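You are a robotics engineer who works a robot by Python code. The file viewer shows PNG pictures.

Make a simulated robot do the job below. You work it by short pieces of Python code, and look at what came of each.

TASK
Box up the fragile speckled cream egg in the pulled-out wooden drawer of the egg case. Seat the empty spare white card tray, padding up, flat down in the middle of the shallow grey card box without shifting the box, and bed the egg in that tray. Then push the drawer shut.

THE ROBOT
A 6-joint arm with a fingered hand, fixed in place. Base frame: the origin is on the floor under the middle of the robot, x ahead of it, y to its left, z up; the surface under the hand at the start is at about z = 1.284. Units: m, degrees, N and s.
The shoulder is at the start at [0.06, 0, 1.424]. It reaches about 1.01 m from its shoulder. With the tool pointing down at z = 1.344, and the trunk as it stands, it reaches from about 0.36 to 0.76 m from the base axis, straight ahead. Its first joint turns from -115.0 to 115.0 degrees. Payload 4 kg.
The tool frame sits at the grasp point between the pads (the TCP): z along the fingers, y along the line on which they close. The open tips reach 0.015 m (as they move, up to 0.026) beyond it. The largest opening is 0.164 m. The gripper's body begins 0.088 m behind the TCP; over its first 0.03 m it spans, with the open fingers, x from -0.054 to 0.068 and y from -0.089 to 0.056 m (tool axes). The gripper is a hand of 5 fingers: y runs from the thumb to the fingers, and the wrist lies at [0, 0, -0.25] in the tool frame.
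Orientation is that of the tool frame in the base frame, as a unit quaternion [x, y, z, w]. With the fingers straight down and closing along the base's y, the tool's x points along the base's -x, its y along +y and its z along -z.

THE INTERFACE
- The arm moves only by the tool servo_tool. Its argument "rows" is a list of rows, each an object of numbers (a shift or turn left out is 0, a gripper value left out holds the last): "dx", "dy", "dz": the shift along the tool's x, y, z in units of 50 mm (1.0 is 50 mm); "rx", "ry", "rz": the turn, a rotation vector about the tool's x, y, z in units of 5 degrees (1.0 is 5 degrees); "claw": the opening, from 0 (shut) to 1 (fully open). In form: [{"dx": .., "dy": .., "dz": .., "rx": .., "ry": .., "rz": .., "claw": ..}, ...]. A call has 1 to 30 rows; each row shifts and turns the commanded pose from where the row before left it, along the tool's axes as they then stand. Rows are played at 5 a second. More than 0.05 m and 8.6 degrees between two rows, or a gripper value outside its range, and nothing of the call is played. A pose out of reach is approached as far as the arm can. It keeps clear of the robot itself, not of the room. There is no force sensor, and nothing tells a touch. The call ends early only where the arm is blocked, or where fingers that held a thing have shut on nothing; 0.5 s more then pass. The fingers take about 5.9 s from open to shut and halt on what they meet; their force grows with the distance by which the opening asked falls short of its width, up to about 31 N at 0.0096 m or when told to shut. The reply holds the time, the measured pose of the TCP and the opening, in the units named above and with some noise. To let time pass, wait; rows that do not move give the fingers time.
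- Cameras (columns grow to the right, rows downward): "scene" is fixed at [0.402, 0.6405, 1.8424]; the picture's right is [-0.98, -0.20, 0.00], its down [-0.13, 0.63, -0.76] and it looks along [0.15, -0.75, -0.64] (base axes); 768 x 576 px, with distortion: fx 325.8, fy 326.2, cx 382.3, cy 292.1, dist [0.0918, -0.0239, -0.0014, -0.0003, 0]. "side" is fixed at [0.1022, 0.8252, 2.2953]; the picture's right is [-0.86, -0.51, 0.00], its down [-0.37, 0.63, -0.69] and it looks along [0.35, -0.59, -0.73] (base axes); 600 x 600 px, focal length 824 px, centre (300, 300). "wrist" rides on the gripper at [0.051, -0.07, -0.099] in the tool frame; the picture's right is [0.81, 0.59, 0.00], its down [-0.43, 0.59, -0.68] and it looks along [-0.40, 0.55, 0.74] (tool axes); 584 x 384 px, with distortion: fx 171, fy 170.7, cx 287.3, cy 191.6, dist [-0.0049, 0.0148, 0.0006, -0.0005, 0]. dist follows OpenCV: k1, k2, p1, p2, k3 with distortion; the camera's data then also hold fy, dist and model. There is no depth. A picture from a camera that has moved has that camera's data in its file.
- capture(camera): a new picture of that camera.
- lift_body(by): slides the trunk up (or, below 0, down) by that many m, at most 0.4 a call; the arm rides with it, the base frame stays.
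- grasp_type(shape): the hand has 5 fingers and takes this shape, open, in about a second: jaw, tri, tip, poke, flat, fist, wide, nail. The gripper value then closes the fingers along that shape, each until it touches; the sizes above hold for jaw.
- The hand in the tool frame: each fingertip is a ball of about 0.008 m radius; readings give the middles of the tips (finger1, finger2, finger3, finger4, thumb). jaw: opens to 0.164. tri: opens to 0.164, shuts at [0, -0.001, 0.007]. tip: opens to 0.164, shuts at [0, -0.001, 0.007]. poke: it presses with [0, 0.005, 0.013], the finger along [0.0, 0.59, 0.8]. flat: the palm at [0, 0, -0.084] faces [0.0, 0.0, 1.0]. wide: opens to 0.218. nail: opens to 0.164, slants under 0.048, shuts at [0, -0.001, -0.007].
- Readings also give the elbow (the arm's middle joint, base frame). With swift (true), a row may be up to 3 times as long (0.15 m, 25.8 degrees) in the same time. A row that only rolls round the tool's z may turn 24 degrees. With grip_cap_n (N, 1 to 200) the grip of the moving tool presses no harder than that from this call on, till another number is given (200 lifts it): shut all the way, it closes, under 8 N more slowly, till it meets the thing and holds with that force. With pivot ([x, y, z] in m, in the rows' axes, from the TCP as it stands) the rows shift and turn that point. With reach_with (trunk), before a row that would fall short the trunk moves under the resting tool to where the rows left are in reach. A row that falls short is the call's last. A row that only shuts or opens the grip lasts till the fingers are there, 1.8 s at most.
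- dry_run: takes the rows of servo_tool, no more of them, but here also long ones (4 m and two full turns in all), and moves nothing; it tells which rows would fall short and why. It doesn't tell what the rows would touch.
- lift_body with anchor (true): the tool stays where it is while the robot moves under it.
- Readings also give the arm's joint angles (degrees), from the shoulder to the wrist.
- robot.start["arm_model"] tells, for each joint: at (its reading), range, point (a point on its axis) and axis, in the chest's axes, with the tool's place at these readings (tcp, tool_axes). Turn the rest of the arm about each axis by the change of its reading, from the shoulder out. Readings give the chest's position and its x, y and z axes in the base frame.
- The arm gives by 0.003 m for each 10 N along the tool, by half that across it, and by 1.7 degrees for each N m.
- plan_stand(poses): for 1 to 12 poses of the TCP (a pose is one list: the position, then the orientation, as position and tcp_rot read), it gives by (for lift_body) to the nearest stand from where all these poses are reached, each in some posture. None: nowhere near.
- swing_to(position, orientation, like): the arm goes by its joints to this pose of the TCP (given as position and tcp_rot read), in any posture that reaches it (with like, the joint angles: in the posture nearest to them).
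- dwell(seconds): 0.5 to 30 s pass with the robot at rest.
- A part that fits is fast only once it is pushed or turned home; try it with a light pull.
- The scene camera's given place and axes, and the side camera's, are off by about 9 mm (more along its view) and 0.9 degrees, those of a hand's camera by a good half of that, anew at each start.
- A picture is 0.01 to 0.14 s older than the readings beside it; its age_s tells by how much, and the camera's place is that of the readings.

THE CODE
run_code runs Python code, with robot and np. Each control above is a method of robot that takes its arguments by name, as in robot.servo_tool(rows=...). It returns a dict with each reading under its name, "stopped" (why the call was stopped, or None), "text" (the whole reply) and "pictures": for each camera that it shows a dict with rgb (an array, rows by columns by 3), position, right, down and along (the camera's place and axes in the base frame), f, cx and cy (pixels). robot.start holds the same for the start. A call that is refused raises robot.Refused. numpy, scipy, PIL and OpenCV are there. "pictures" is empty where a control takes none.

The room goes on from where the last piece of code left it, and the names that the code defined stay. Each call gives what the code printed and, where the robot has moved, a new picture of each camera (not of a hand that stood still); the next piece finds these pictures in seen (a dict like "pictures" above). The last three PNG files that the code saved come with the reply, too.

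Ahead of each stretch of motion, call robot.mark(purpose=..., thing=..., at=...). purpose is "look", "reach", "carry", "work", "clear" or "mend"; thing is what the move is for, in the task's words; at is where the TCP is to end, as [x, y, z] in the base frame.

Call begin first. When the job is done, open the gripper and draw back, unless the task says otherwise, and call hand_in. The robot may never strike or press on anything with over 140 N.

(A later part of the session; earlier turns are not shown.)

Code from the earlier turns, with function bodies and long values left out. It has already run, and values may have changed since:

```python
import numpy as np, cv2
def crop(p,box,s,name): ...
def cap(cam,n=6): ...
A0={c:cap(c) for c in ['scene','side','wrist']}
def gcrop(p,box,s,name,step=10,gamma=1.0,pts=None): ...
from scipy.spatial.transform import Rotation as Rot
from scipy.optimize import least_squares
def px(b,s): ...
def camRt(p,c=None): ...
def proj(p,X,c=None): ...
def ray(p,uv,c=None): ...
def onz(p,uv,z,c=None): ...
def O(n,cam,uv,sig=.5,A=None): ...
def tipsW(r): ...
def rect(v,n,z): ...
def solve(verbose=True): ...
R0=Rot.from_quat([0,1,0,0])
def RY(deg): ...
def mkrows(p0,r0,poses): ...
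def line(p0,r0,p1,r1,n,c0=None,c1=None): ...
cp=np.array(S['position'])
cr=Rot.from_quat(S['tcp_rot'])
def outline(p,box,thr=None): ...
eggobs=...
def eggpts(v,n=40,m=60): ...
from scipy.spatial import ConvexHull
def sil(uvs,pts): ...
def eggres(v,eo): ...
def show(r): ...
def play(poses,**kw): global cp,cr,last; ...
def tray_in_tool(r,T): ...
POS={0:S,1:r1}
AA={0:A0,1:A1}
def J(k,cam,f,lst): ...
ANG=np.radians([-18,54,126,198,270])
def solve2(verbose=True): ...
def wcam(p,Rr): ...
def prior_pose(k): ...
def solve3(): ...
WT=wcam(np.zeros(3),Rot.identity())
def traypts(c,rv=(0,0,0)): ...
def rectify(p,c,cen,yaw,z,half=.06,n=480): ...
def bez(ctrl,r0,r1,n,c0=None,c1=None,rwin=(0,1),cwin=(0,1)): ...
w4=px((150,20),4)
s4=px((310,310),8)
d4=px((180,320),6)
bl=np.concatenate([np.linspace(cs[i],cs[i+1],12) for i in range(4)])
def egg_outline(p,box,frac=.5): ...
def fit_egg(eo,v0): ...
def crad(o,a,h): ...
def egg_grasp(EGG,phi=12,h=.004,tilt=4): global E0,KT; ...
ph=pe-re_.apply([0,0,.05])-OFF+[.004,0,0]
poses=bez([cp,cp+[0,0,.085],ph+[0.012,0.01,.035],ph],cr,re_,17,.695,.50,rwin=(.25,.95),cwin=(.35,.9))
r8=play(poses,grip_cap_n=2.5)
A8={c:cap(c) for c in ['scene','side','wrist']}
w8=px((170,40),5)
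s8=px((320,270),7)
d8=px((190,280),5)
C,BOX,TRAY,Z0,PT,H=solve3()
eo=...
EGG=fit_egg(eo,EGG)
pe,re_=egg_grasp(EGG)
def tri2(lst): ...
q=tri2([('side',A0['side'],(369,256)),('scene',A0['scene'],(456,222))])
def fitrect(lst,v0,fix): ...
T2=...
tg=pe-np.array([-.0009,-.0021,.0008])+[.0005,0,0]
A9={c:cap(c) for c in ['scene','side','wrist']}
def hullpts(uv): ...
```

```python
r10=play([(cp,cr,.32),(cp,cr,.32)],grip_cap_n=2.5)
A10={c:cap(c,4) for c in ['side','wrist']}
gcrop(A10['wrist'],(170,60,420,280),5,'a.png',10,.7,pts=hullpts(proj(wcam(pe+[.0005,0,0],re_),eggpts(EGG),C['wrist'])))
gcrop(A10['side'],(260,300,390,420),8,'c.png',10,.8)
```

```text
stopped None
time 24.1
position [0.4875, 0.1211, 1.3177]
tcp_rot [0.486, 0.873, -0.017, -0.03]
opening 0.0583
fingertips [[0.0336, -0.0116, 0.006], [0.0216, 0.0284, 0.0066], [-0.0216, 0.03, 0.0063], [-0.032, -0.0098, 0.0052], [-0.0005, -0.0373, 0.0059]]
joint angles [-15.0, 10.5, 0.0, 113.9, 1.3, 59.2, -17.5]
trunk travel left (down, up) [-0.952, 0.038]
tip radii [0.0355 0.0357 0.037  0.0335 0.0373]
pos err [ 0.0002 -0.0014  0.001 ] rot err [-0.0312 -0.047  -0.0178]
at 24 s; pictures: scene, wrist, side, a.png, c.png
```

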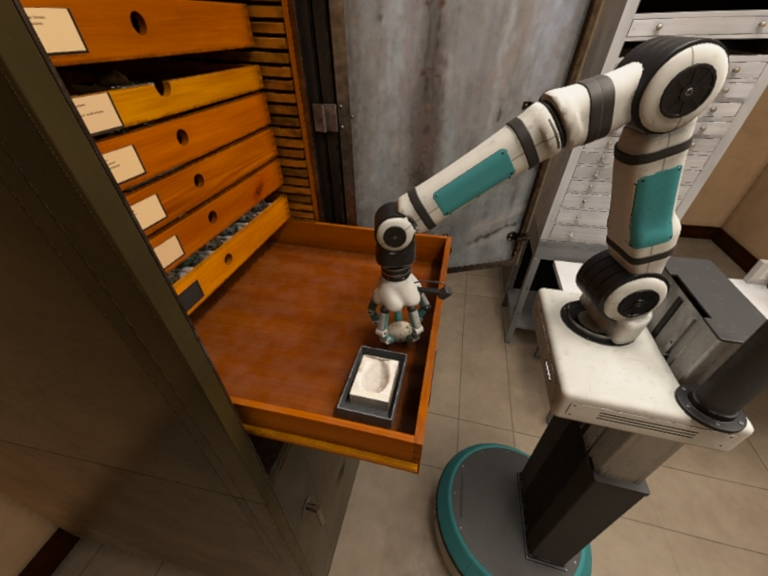

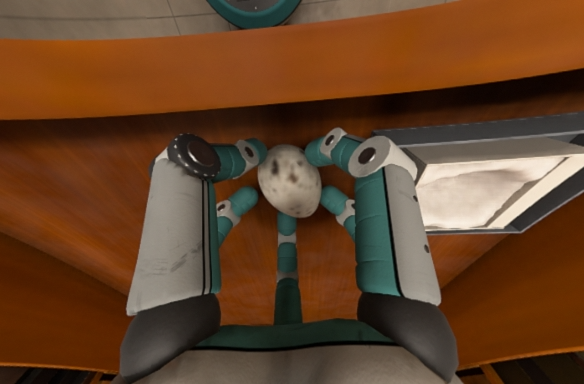

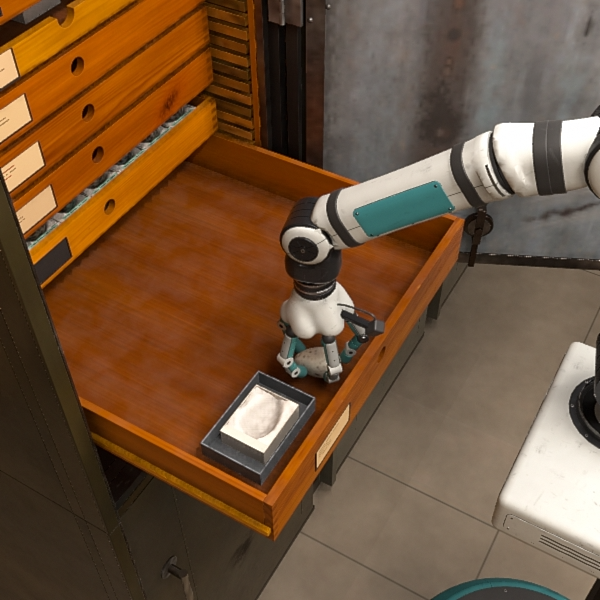

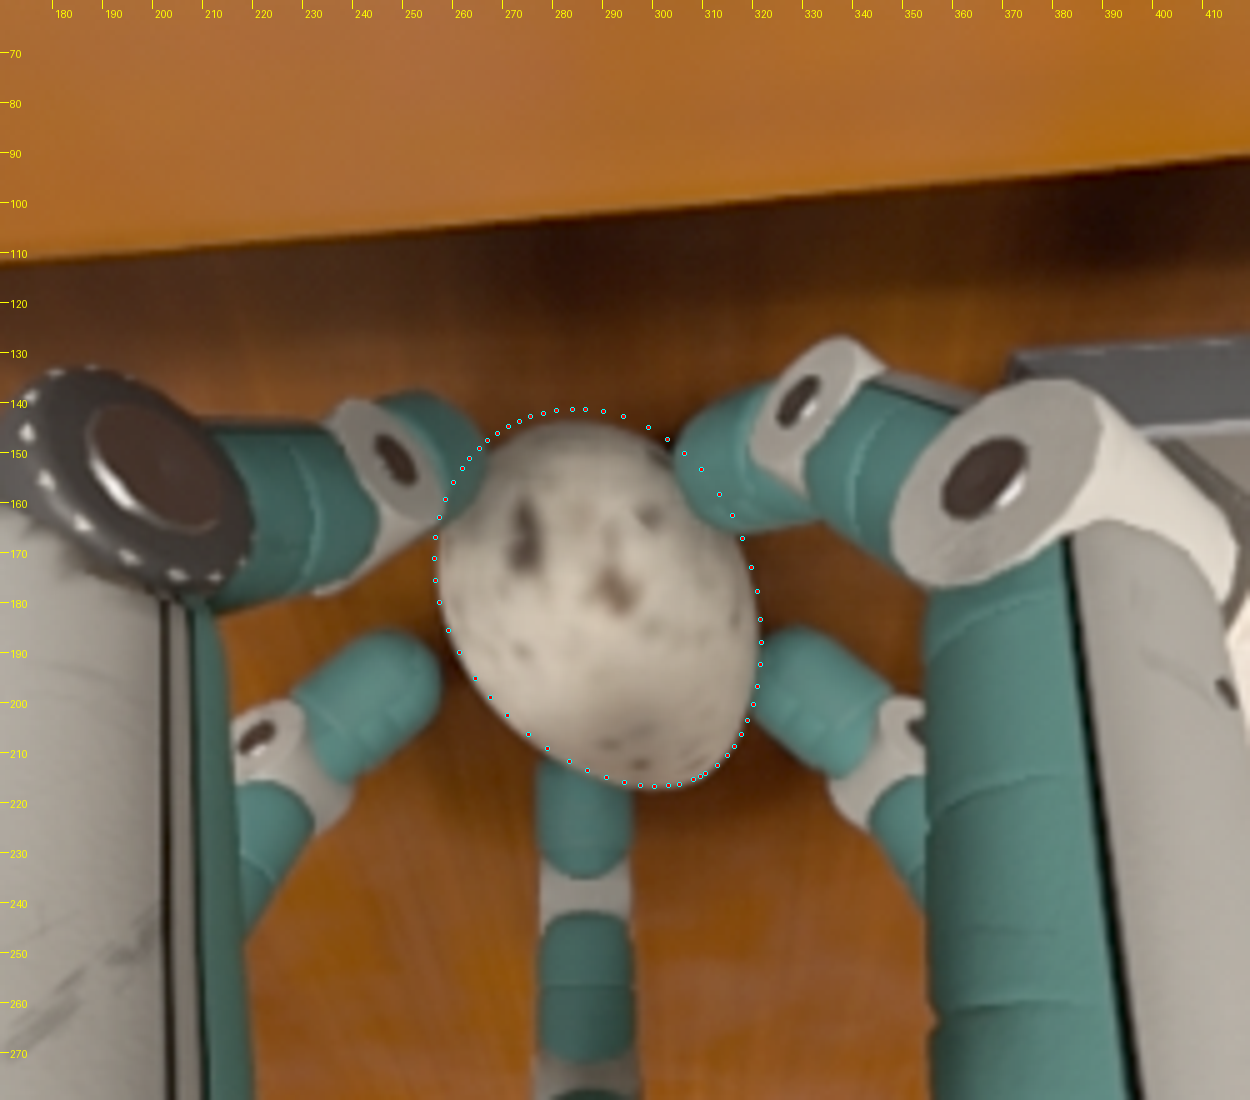

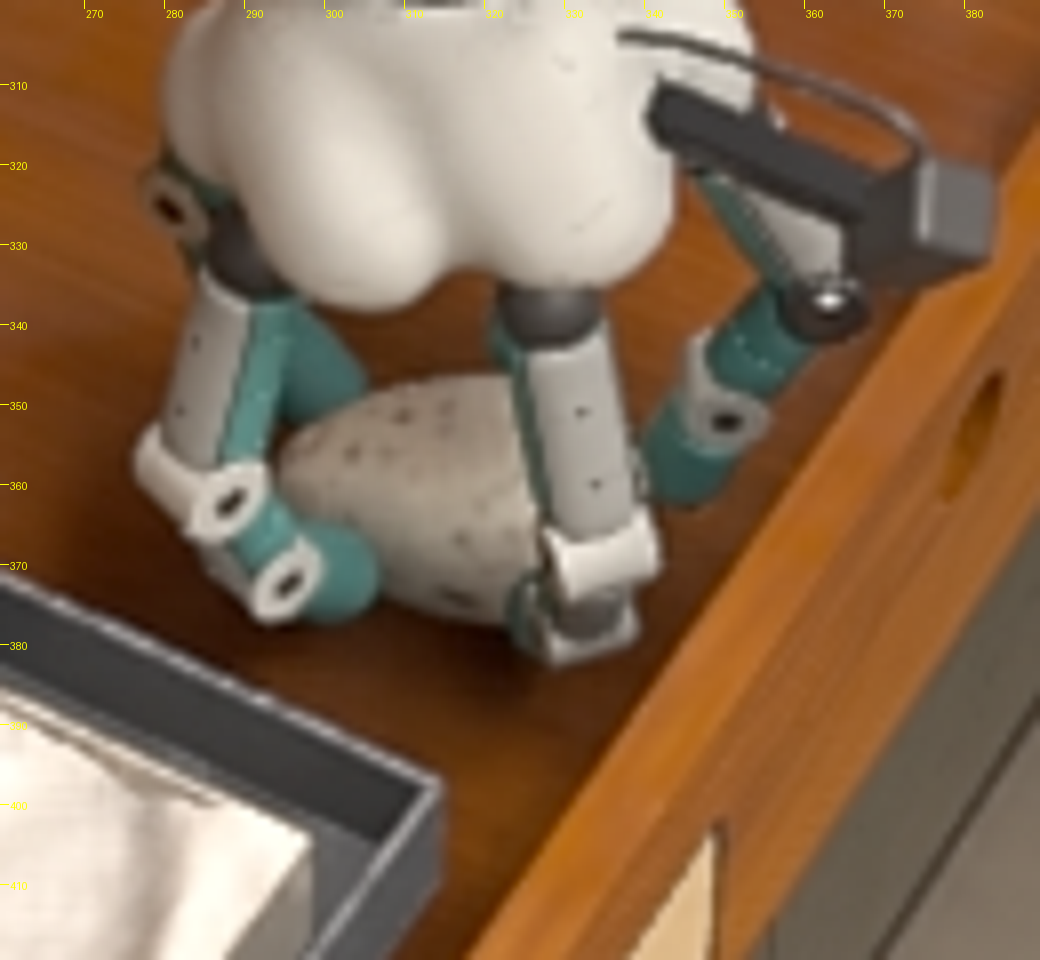

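```python
HOL=np.r_[.5063,.2651,0]+Rot.from_euler('z',T2[2]).apply([0,-.0065,0])
robot.mark(purpose='carry',thing='fragile speckled cream egg',at=[float(HOL[0]),float(HOL[1]),1.332])
r11=play(line(cp,cr,cp+[.001,0,.012],cr,4))
A11={c:cap(c,4) for c in ['scene','side','wrist']}
gcrop(A11['wrist'],(170,60,420,280),5,'a.png',10,.7,pts=hullpts(proj(wcam(pe+[.0005,0,0],re_),eggpts(EGG),C['wrist'])))
```

```text
stopped None
time 25.2
position [0.4877, 0.1193, 1.33]
tcp_rot [0.486, 0.873, -0.017, -0.03]
opening 0.0583
fingertips [[0.0336, -0.0116, 0.006], [0.0216, 0.0284, 0.0066], [-0.0216, 0.03, 0.0063], [-0.032, -0.0098, 0.0052], [-0.0005, -0.0373, 0.0059]]
joint angles [-14.8, 9.4, 0.0, 113.3, 1.2, 61.0, -17.6]
trunk travel left (down, up) [-0.952, 0.038]
tip radii [0.0355 0.0357 0.037  0.0335 0.0373]
pos err [-0.0006 -0.0032  0.0013] rot err [-0.0312 -0.047  -0.0178]
at 25 s; pictures: scene, wrist, side, a.png
```

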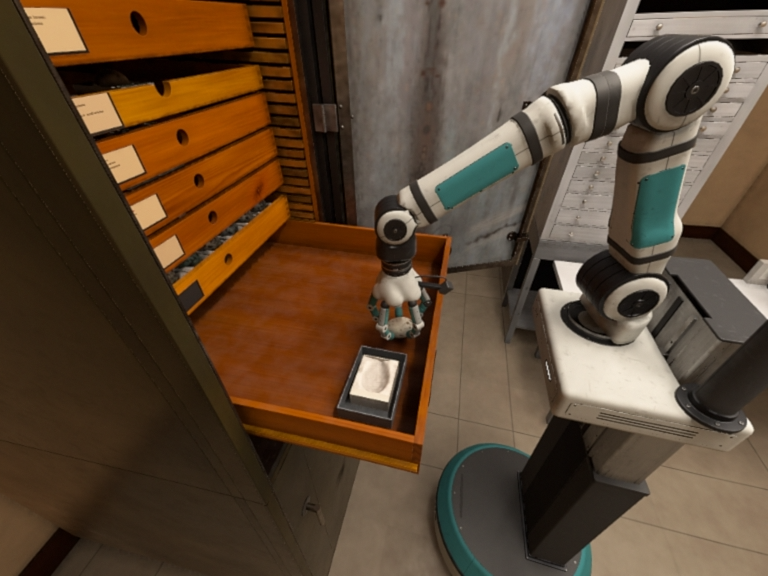

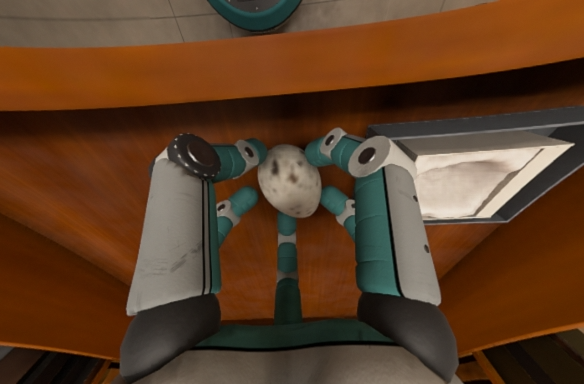

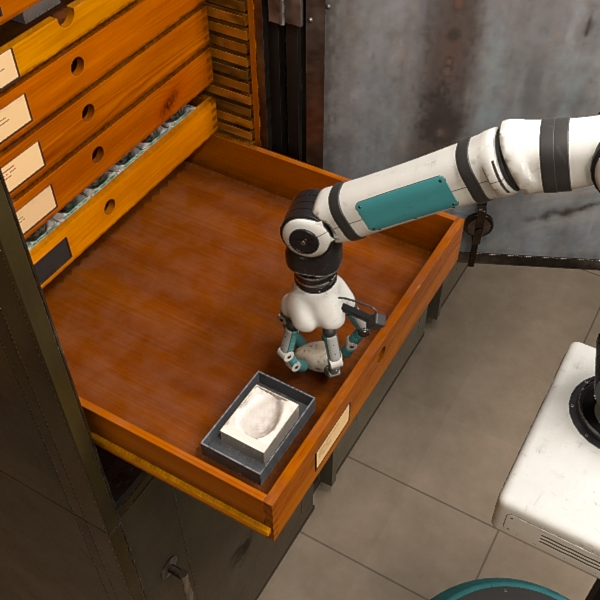

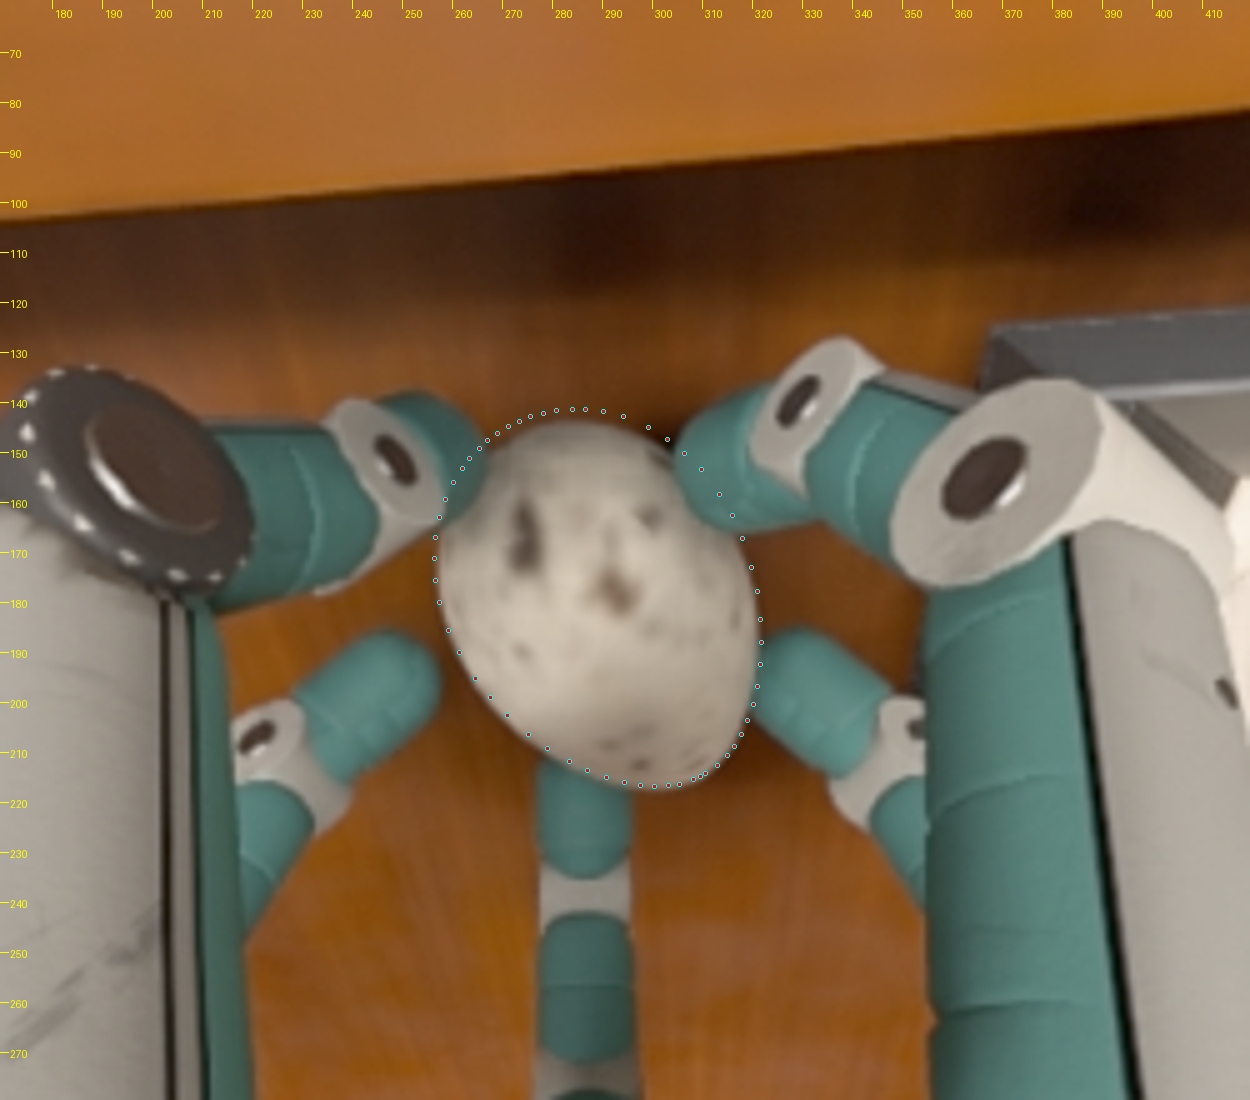

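```python
eT=re_.inv().apply(EGG[:3]+[.0007,-.0003,0]-pe);eD=re_.inv().apply(Rot.from_euler('ZY',EGG[3:5]).apply([1,0,0]));print(eT,eD)
eggT=re_.inv().apply(eggpts(EGG)+[.0007,-.0003,0]-pe)
d0=R0.apply(eD);yaw=np.degrees(T2[2])-90-np.degrees(np.arctan2(d0[1],d0[0]));print(yaw)
rp=RY(yaw);pp=HOL-rp.apply(eT);pp[2]=1.364;OFF=np.array([-.0006,-.0018,.0005]);tg=pp-OFF
poses=bez([cp,cp+[.008,-.005,.075],tg+[0,-.02,.028],tg],cr,rp,24,rwin=(.06,1))
rows=mkrows(cp,cr,poses);print(max(np.linalg.norm([r['rx'],r['ry'],r['rz']])*5 for r in rows))
for p,R,c in poses:
    e=p+R.apply(eggT);pip=p+R.apply(np.c_[.067*np.cos(ANG),.067*np.sin(ANG),-.042+0*ANG]);print(p,'egg low %.3f ymax %.3f'%(e[:,2].min(),e[:,1].max()),pip[pip[:,0].argmin()])
d=robot.dry_run(rows=rows)['text'];print(d)
```

```text
[0.0024 0.0051 0.0103] [-0.209   0.9778  0.0174]
-168.56785297667233
7.334539349576527
[0.4884 0.1224 1.3296] egg low 1.296 ymax 0.151 [0.4345 0.0871 1.3755]
[0.4887 0.1223 1.3322] egg low 1.298 ymax 0.151 [0.4347 0.0872 1.3781]
[0.4891 0.1224 1.3364] egg low 1.302 ymax 0.151 [0.4343 0.0886 1.3823]
[0.4898 0.1231 1.3419] egg low 1.308 ymax 0.151 [0.4336 0.0917 1.3878]
[0.4906 0.1247 1.3486] egg low 1.315 ymax 0.152 [0.4326 0.0968 1.3944]
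[0.4917 0.1278 1.3558] egg low 1.322 ymax 0.155 [0.4316 0.1045 1.4016]
[0.4928 0.1328 1.3631] egg low 1.329 ymax 0.160 [0.4308 0.1151 1.4088]
[0.494  0.1398 1.3697] egg low 1.336 ymax 0.167 [0.4304 0.1286 1.4153]
[0.4952 0.1485 1.3752] egg low 1.341 ymax 0.177 [0.4307 0.1444 1.4207]
[0.4964 0.1583 1.3794] egg low 1.345 ymax 0.187 [0.4317 0.1621 1.4247]
[0.4975 0.169  1.3824] egg low 1.348 ymax 0.199 [0.4336 0.1808 1.4275]
[0.4985 0.18   1.3843] egg low 1.350 ymax 0.210 [0.4365 0.2001 1.4291]
[0.4994 0.1912 1.3851] egg low 1.351 ymax 0.222 [0.4404 0.2192 1.4296]
[0.5002 0.2023 1.3851] egg low 1.351 ymax 0.234 [0.4451 0.2378 1.4293]
[0.501  0.2131 1.3842] egg low 1.350 ymax 0.246 [0.4452 0.1767 1.4269]
[0.5016 0.2232 1.3827] egg low 1.349 ymax 0.256 [0.4418 0.1941 1.4254]
[0.5022 0.2327 1.3806] egg low 1.347 ymax 0.266 [0.4393 0.2107 1.4232]
[0.5026 0.2412 1.3781] egg low 1.344 ymax 0.275 [0.4377 0.2261 1.4206]
[0.503  0.2487 1.3752] egg low 1.341 ymax 0.282 [0.4368 0.2398 1.4176]
[0.5032 0.2548 1.3721] egg low 1.338 ymax 0.288 [0.4365 0.2515 1.4143]
[0.5034 0.2595 1.369 ] egg low 1.335 ymax 0.292 [0.4365 0.2608 1.4111]
[0.5034 0.2626 1.3662] egg low 1.332 ymax 0.295 [0.4367 0.2674 1.4083]
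[0.5035 0.2644 1.3642] egg low 1.330 ymax 0.297 [0.4368 0.2713 1.4063]
[0.5035 0.2649 1.3635] egg low 1.329 ymax 0.298 [0.4369 0.2726 1.4055]
every row is in reach
fingertips at the last pose, as now bent (base frame): [[0.533, 0.28, 1.358], [0.528, 0.238, 1.358], [0.486, 0.229, 1.357], [0.469, 0.266, 1.358], [0.495, 0.299, 1.358]]
at 25 s; pictures: scene, wrist, side
```

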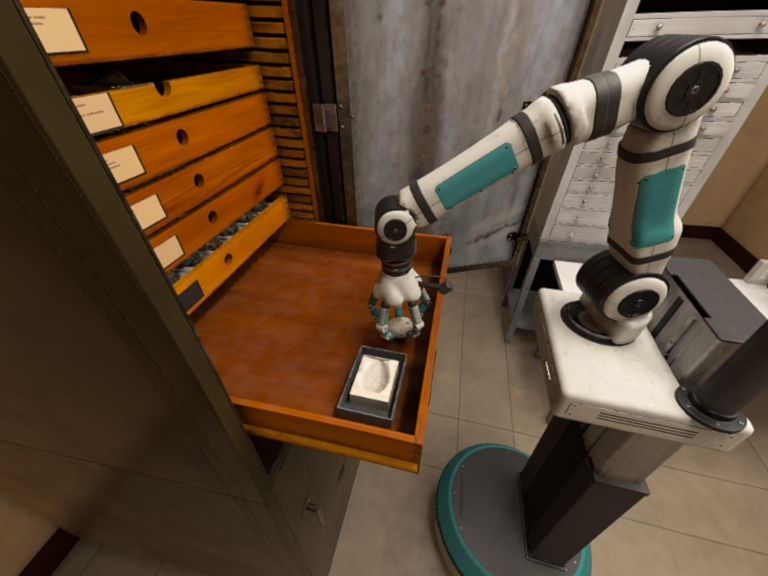

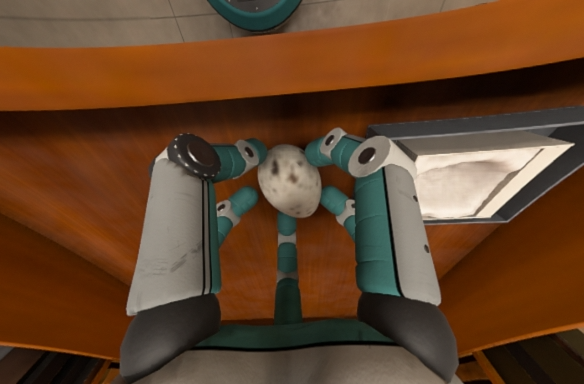

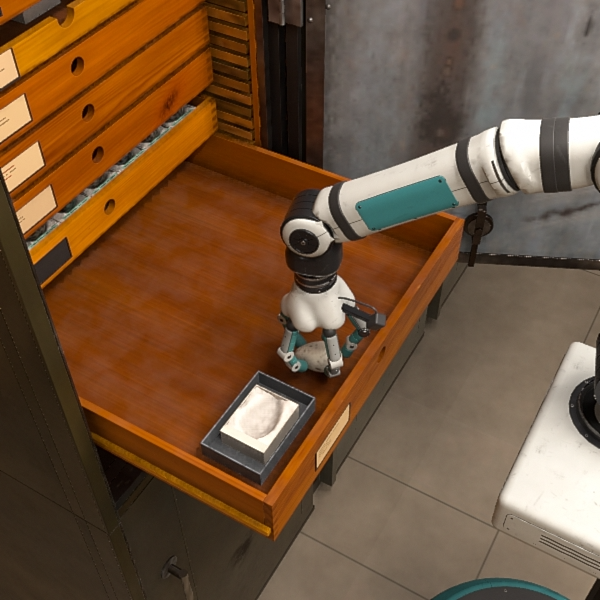

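```python
r12=play(poses)
A12={c:cap(c) for c in ['scene','side','wrist']}
POS[12]=r12;AA[12]=A12;h12=prior_pose(12);print(h12[0],cp)
T3=np.r_[.5063,.2651,T2[2:5],1.3195]
tc=np.array([rect(T3,n,T3[5]) for n in ['T++','T+-','T--','T-+','T++']]);tl=np.concatenate([np.linspace(tc[i],tc[i+1],8) for i in range(4)])
gcrop(A12['wrist'],(150,20,420,280),4,'a.png',10,.8,pts=np.r_[hullpts(proj(WT,eggT,C['wrist'])),proj(wcam(*h12),np.r_[tl,bl],C['wrist'])])
gcrop(A12['scene'],(310,310,440,440),8,'b.png',10,.8)
gcrop(A12['side'],(180,320,340,500),6,'c.png',10,.8)
```

```text
stopped None
time 30.3
position [0.5017, 0.2612, 1.3636]
tcp_rot [0.995, 0.1, 0.002, -0.001]
opening 0.0584
fingertips [[0.0336, -0.0116, 0.006], [0.0209, 0.0288, 0.0053], [-0.0216, 0.03, 0.0063], [-0.032, -0.0098, 0.0052], [-0.0005, -0.0373, 0.0059]]
joint angles [-30.5, 14.9, 0.0, 100.8, 0.1, 64.0, 108.9]
trunk travel left (down, up) [-0.952, 0.038]
tip radii [0.0355 0.0356 0.037  0.0335 0.0373]
pos err [-0.0018 -0.0037  0.0001] rot err [ 0.1368 -0.2166  0.046 ]
[0.502  0.2608 1.3642] [0.5035 0.2649 1.3635]
at 30 s; pictures: scene, wrist, side, a.png, b.png, c.png
```

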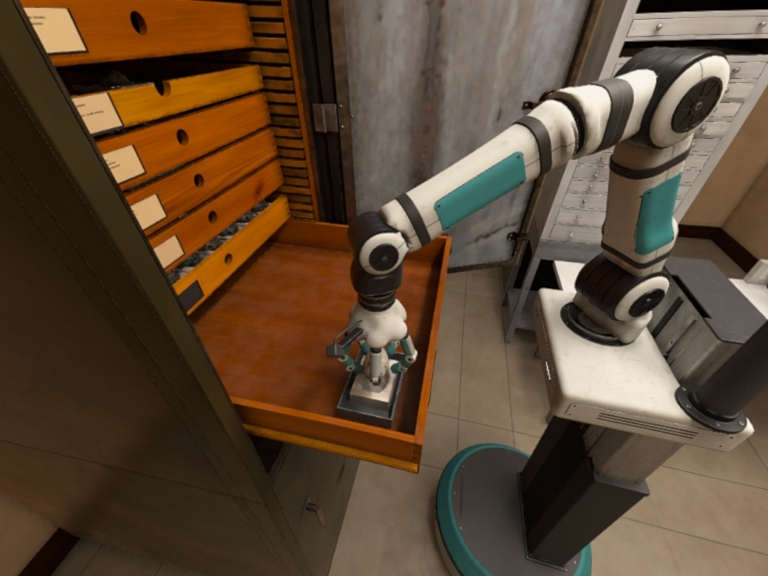

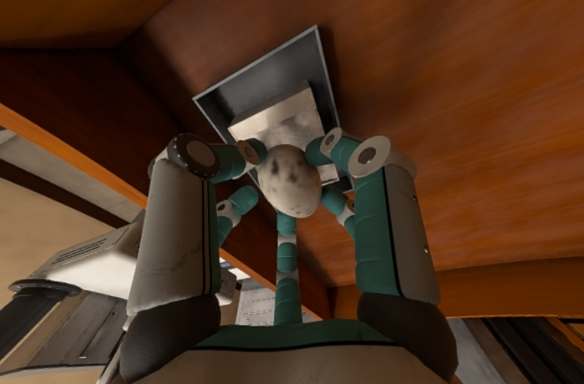

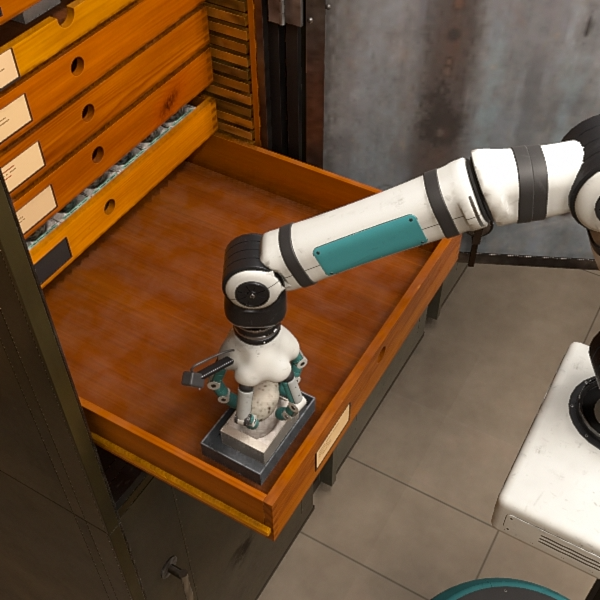

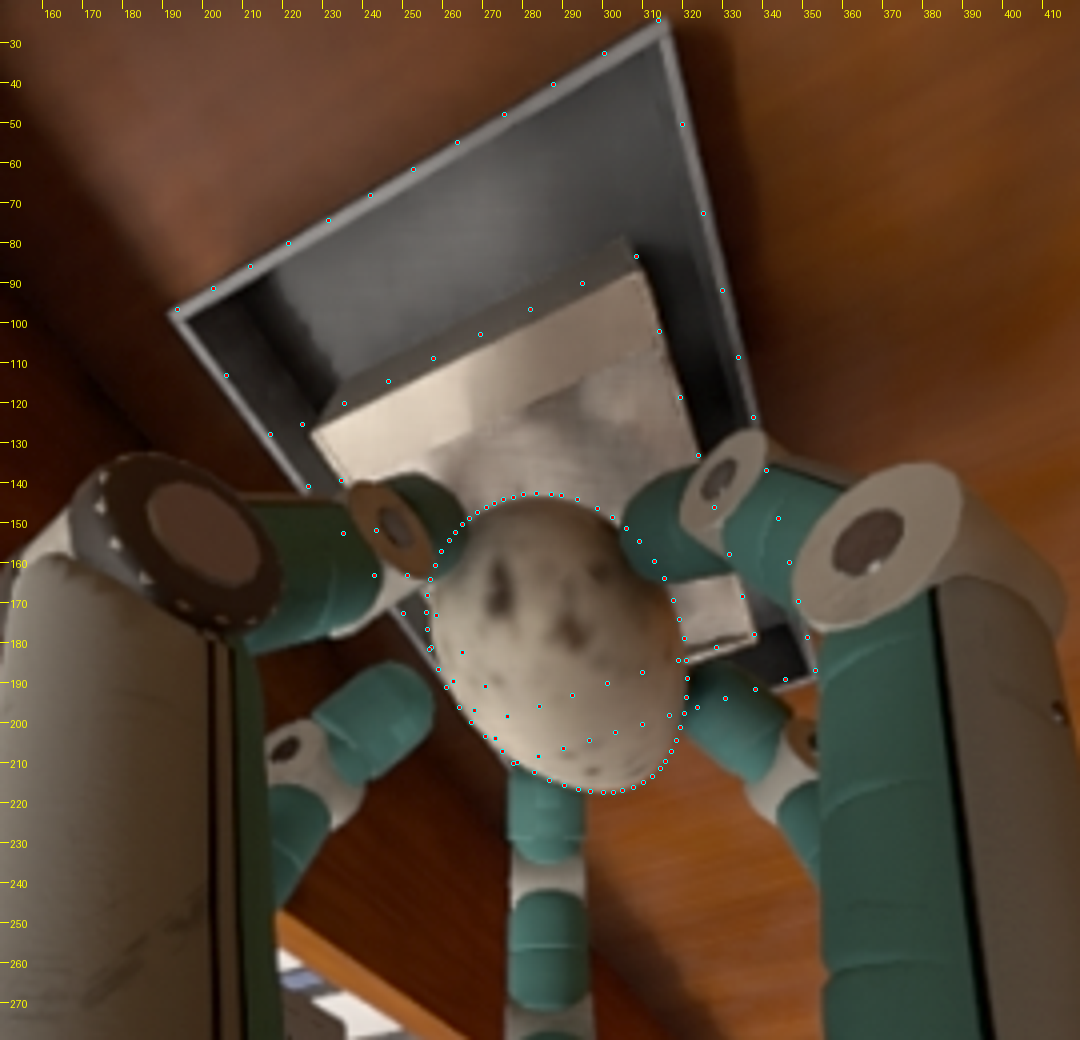

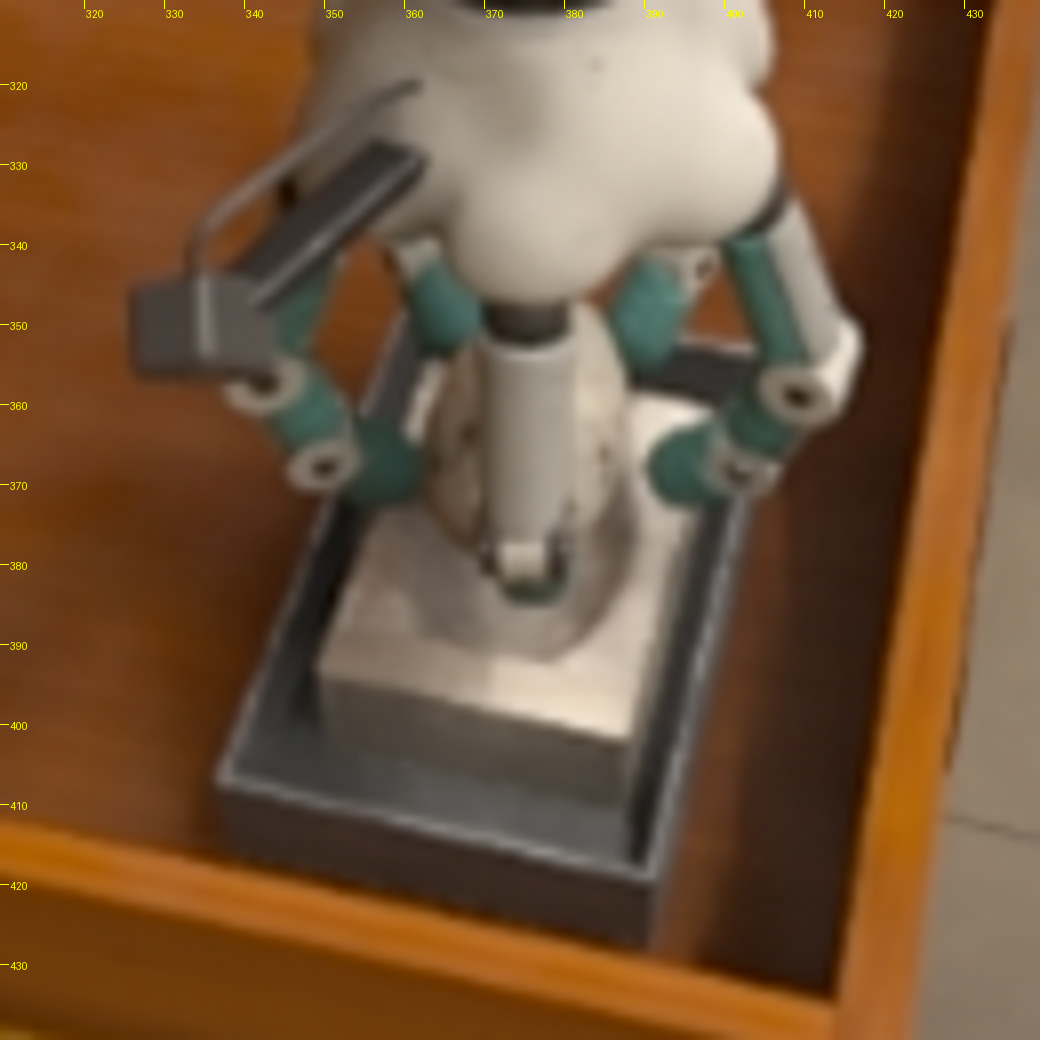

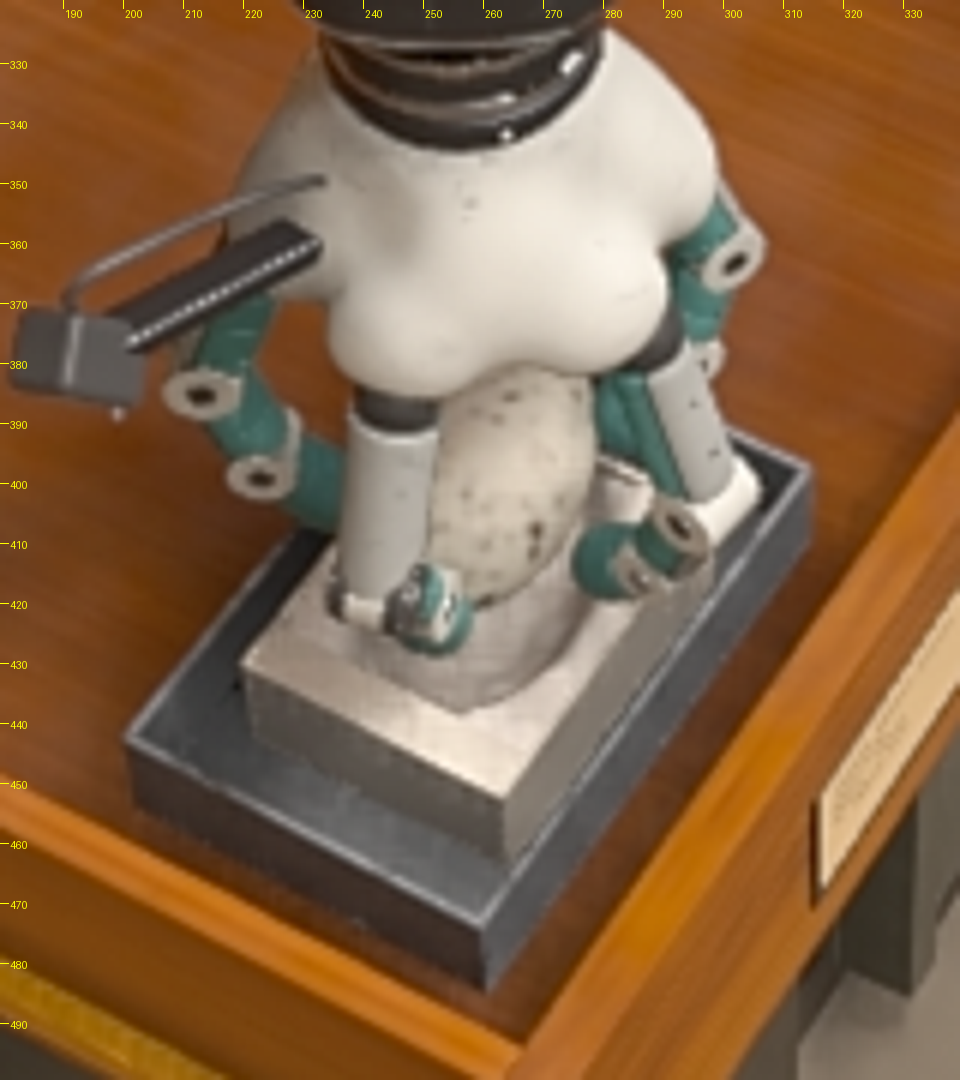

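```python
O('B++','wrist',w4(663,28),.6,A12);O('B-+','wrist',w4(175,317),.5,A12)
J(12,'scene',s4,[(0,1,(325,467)),(3,0,(798,396))])
J(12,'side',d4,[(0,0,(201,396)),(0,1,(261,479)),(2,0,(735,263)),(3,0,(681,529))])
J(12,'wrist',w4,[(0,0,(868,541)),(0,1,(719,480))])
C,BOX,TRAY,Z0,PT,H=solve3()
W12=wcam(*H[12])
lst=[('T++',W12,'wrist',w4(644,268)),('T-+',W12,'wrist',w4(309,432)),('T+-',W12,'wrist',w4(757,641))]+[(n,A8[c],c,uv) for n,c,uv in [('T+-','scene',s8(305,590)),('T--','scene',s8(555,633)),('T-+','scene',s8(479,928)),('T++','scene',s8(204,867)),('T+-','side',d8(332,520)),('T--','side',d8(545,624)),('T-+','side',d8(369,868)),('T++','side',d8(149,753))]]
s=least_squares(lambda v:np.concatenate([proj(p,rect(v,n,v[5]),C[c])[0]-uv for n,p,c,uv in lst]),T3,x_scale=.01);T3=s.x;print(T3,np.std(s.fun))
ec=H[12][0]+H[12][1].apply(eT);print('hand',H[12][0],'egg',ec,'egg-tray',Rot.from_euler('z',-T3[2]).apply(ec-np.r_[T3[:2],T3[5]]))
print('ledge edge',[Rot.from_euler('z',-T3[2]).apply(onz(W12,w4(*q),T3[5],C['wrist'])-np.r_[T3[:2],T3[5]]) for q in [(545,397),(655,348)]])
```

```text
{'scene': array([-0.0018, -0.0019, -0.0035,  0.0196, -0.0201, -0.0156]), 'side': array([-0.0031, -0.0026, -0.0023, -0.0022, -0.0022,  0.0076]), 'wrist': array([ 0.    , -0.0034, -0.0016, -0.0048,  0.0033,  0.0105])} [0.0004 0.0008 0.0009 0.0027 0.0024 0.0029]
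box [ 0.5074  0.2648 -0.0118  0.0986  0.1486  1.3126] -0.678182959458382 [0.0005 0.0006 0.003  0.0005 0.0007 0.0013]
tray [0.7075 0.2018 0.5829 0.0736 0.0949 1.3165] 33.398034080162915 [0.0007 0.0007 0.0037 0.0005 0.0006 0.0012]
floor 1.2836832641337592 hands [[ 0.     -0.0003  0.0001  0.0007  0.0004  0.0008  0.0751 -0.0477  0.0868 -0.0154]
 [ 0.     -0.0002 -0.001   0.0002 -0.0002  0.0001  0.077  -0.049   0.0794 -0.0146]
 [ 0.0002  0.0001  0.0006  0.0001 -0.     -0.0003  0.075  -0.0485  0.0756 -0.014 ]
 [-0.0002  0.0003  0.0003  0.0001  0.0001 -0.0005  0.0728 -0.0463  0.0685 -0.0123]
 [-0.001   0.     -0.0008 -0.     -0.0002  0.0001  0.0697 -0.0447  0.0632 -0.0123]
 [ 0.0001  0.0008 -0.0017 -0.0002  0.0002  0.0002  0.0635 -0.0418  0.0624 -0.0127]] [ 0.0087  0.0081  0.0017 -0.0004]
Dbot+ [0.4004 0.3999 1.2778]
Din+ [0.4147 0.3888 1.3718]
Dtop+ [0.4005 0.4001 1.372 ]
Dtop- [ 0.398  -0.2154  1.3743]
h1 [0.9025 0.0881 1.677 ]
h2 [0.9017 0.089  1.6005]
h3 [0.9018 0.0887 1.5237]
h4 [0.9019 0.089  1.4188]
hollow [0.715  0.1948 1.2934]
rms 1.8038616859866319
T-- wrist  [-0.4715 -1.6735]
T-+ wrist  [0.4364 1.7888]
T-- wrist  [-0.0231 -6.6779]
T+- wrist  [-0.5756 -3.2729]
T++ wrist  [ 0.6889 -2.8339]
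T-+ wrist  [-1.052  -3.8641]
t-- wrist  [ 0.2987 -4.7963]
B-- wrist  [ 0.1388 -1.6683]
1 side (0, 0) [ 1.0667 -1.206 ]
8 wrist (0, 1) [ 1.68   -0.3198]
12 scene (0, 1) [-14.1978   0.1482]
12 side (0, 1) [-17.7397  -3.1757]
12 side (3, 0) [ 2.0551 -0.0623]
12 wrist (0, 1) [ 20.3227 -14.8612]
[ 0.5067  0.2632 -0.0135  0.0741  0.096   1.3178] 0.2702965499516543
hand [0.5021 0.2616 1.3624] egg [0.5055 0.257  1.3522] egg-tray [-0.0011 -0.0062  0.0344]
ledge edge [array([0.0112, 0.0344, 0.    ]), array([0.0346, 0.0341, 0.    ])]
at 30 s; pictures: none, as the robot has not moved
```

```python
import scipy.optimize as so
def least_squares(f,x0,**k):
    if k.get('loss')=='soft_l1':
        x0=so.least_squares(f,x0,x_scale=.01,max_nfev=5).x;k['max_nfev']=5
    return so.least_squares(f,x0,**k)
C,BOX,TRAY,Z0,PT,H=solve3()
W12=wcam(*H[12]);lst=[(n,W12 if c=='wrist' else p,c,uv) for n,p,c,uv in lst]
s=least_squares(lambda v:np.concatenate([proj(p,rect(v,n,v[5]),C[c])[0]-uv for n,p,c,uv in lst]+[(v[3:5]-TRAY[3:5])/.0005]),T3,x_scale=.01);T3=s.x;print(T3,np.std(s.fun))
ec=H[12][0]+H[12][1].apply(eT);rel=Rot.from_euler('z',-T3[2]).apply(ec-np.r_[T3[:2],T3[5]]);print('hand',H[12][0],'egg',ec,'egg-tray',rel)
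```

```text
{'scene': array([-0.0007, -0.0023, -0.001 ,  0.0181, -0.0221, -0.0157]), 'side': array([-0.0013, -0.0029,  0.0019, -0.0029, -0.0039,  0.0074]), 'wrist': array([ 0.    , -0.0039, -0.0003, -0.004 ,  0.0036,  0.009 ])} [0.0004 0.0007 0.0009 0.0024 0.0024 0.0028]
box [ 0.5076  0.2646 -0.0109  0.0986  0.1481  1.3124] -0.622846170073485 [0.0005 0.0006 0.003  0.0006 0.0007 0.0012]
tray [0.7073 0.2022 0.5843 0.0732 0.0944 1.3162] 33.47765593107713 [0.0007 0.0006 0.0035 0.0004 0.0005 0.0011]
floor 1.2833522545474525 hands [[ 0.0001 -0.0005  0.0002  0.0009 -0.      0.0009  0.0747 -0.0469  0.0864 -0.0145]
 [-0.0003  0.0001 -0.0007  0.0001 -0.0004  0.0001  0.0766 -0.0482  0.079  -0.0138]
 [ 0.0001 -0.0004  0.0004  0.0002 -0.0002 -0.0002  0.0748 -0.0477  0.0754 -0.0131]
 [-0.0002  0.      0.0007 -0.0002  0.0005 -0.0008  0.0725 -0.0455  0.0682 -0.0114]
 [-0.0004  0.0003 -0.0004 -0.     -0.0002 -0.0001  0.0693 -0.0437  0.0625 -0.01  ]
 [ 0.0006  0.0007 -0.0006 -0.0004  0.0004  0.0002  0.0633 -0.0405  0.0519 -0.0078]] [0.0088 0.008  0.0014 0.0001]
Dbot+ [0.4007 0.3992 1.2778]
Din+ [0.4148 0.388  1.3716]
Dtop+ [0.4008 0.3992 1.371 ]
Dtop- [ 0.3998 -0.2183  1.371 ]
h1 [0.9015 0.0884 1.6756]
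h2 [0.9006 0.0896 1.5995]
h3 [0.9008 0.0894 1.523 ]
h4 [0.9012 0.0896 1.418 ]
hollow [0.7148 0.195  1.293 ]
rms 0.4541729905580419
T-+ wrist  [0.1461 2.2615]
B-- wrist  [ 0.061  -1.5923]
[ 0.5069  0.2635 -0.0137  0.0735  0.0947  1.3183] 0.36737192332498286
hand [0.5026 0.2614 1.3636] egg [0.506  0.2569 1.3533] egg-tray [-0.0008 -0.0066  0.0351]
at 30 s; pictures: none, as the robot has not moved
```

```python
dv=np.array([.0008,0,-.0318])
r13=play(line(cp,cr,cp+dv,cr,9))
A13={c:cap(c) for c in ['scene','side','wrist']}
tc=np.array([rect(T3,n,T3[5]) for n in ['T++','T+-','T--','T-+','T++']]);tl=np.concatenate([np.linspace(tc[i],tc[i+1],8) for i in range(4)])
cs=np.array([rect(BOX,n,BOX[5]) for n in ['B++','B+-','B--','B-+','B++']]);bl=np.concatenate([np.linspace(cs[i],cs[i+1],12) for i in range(4)])
gcrop(A13['wrist'],(150,10,420,270),4,'a.png',10,.7,pts=np.r_[hullpts(proj(WT,eggT,C['wrist'])),proj(wcam(H[12][0]+dv,H[12][1]),np.r_[tl,bl],C['wrist'])])
gcrop(A13['scene'],(310,310,440,440),8,'b.png',10,.8,pts=proj(A13['scene'],np.r_[tc,cs],C['scene']))
gcrop(A13['side'],(180,320,340,500),6,'c.png',10,.8,pts=proj(A13['side'],np.r_[tc,cs],C['side']))
```

```text
stopped None
time 32.6
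position [0.5018, 0.2628, 1.3344]
tcp_rot [0.995, 0.1, 0.002, -0.002]
opening 0.0584
fingertips [[0.0336, -0.0116, 0.006], [0.0209, 0.0288, 0.0053], [-0.0216, 0.03, 0.0063], [-0.0321, -0.0102, 0.005], [-0.0005, -0.0373, 0.0059]]
joint angles [-30.5, 17.0, 0.0, 102.6, 0.2, 60.1, 108.7]
trunk travel left (down, up) [-0.952, 0.038]
tip radii [0.0355 0.0356 0.037  0.0337 0.0373]
pos err [-0.0025 -0.0021  0.0027] rot err [ 0.2509 -0.2052  0.046 ]
at 33 s; pictures: scene, wrist, side, a.png, b.png, c.png
```

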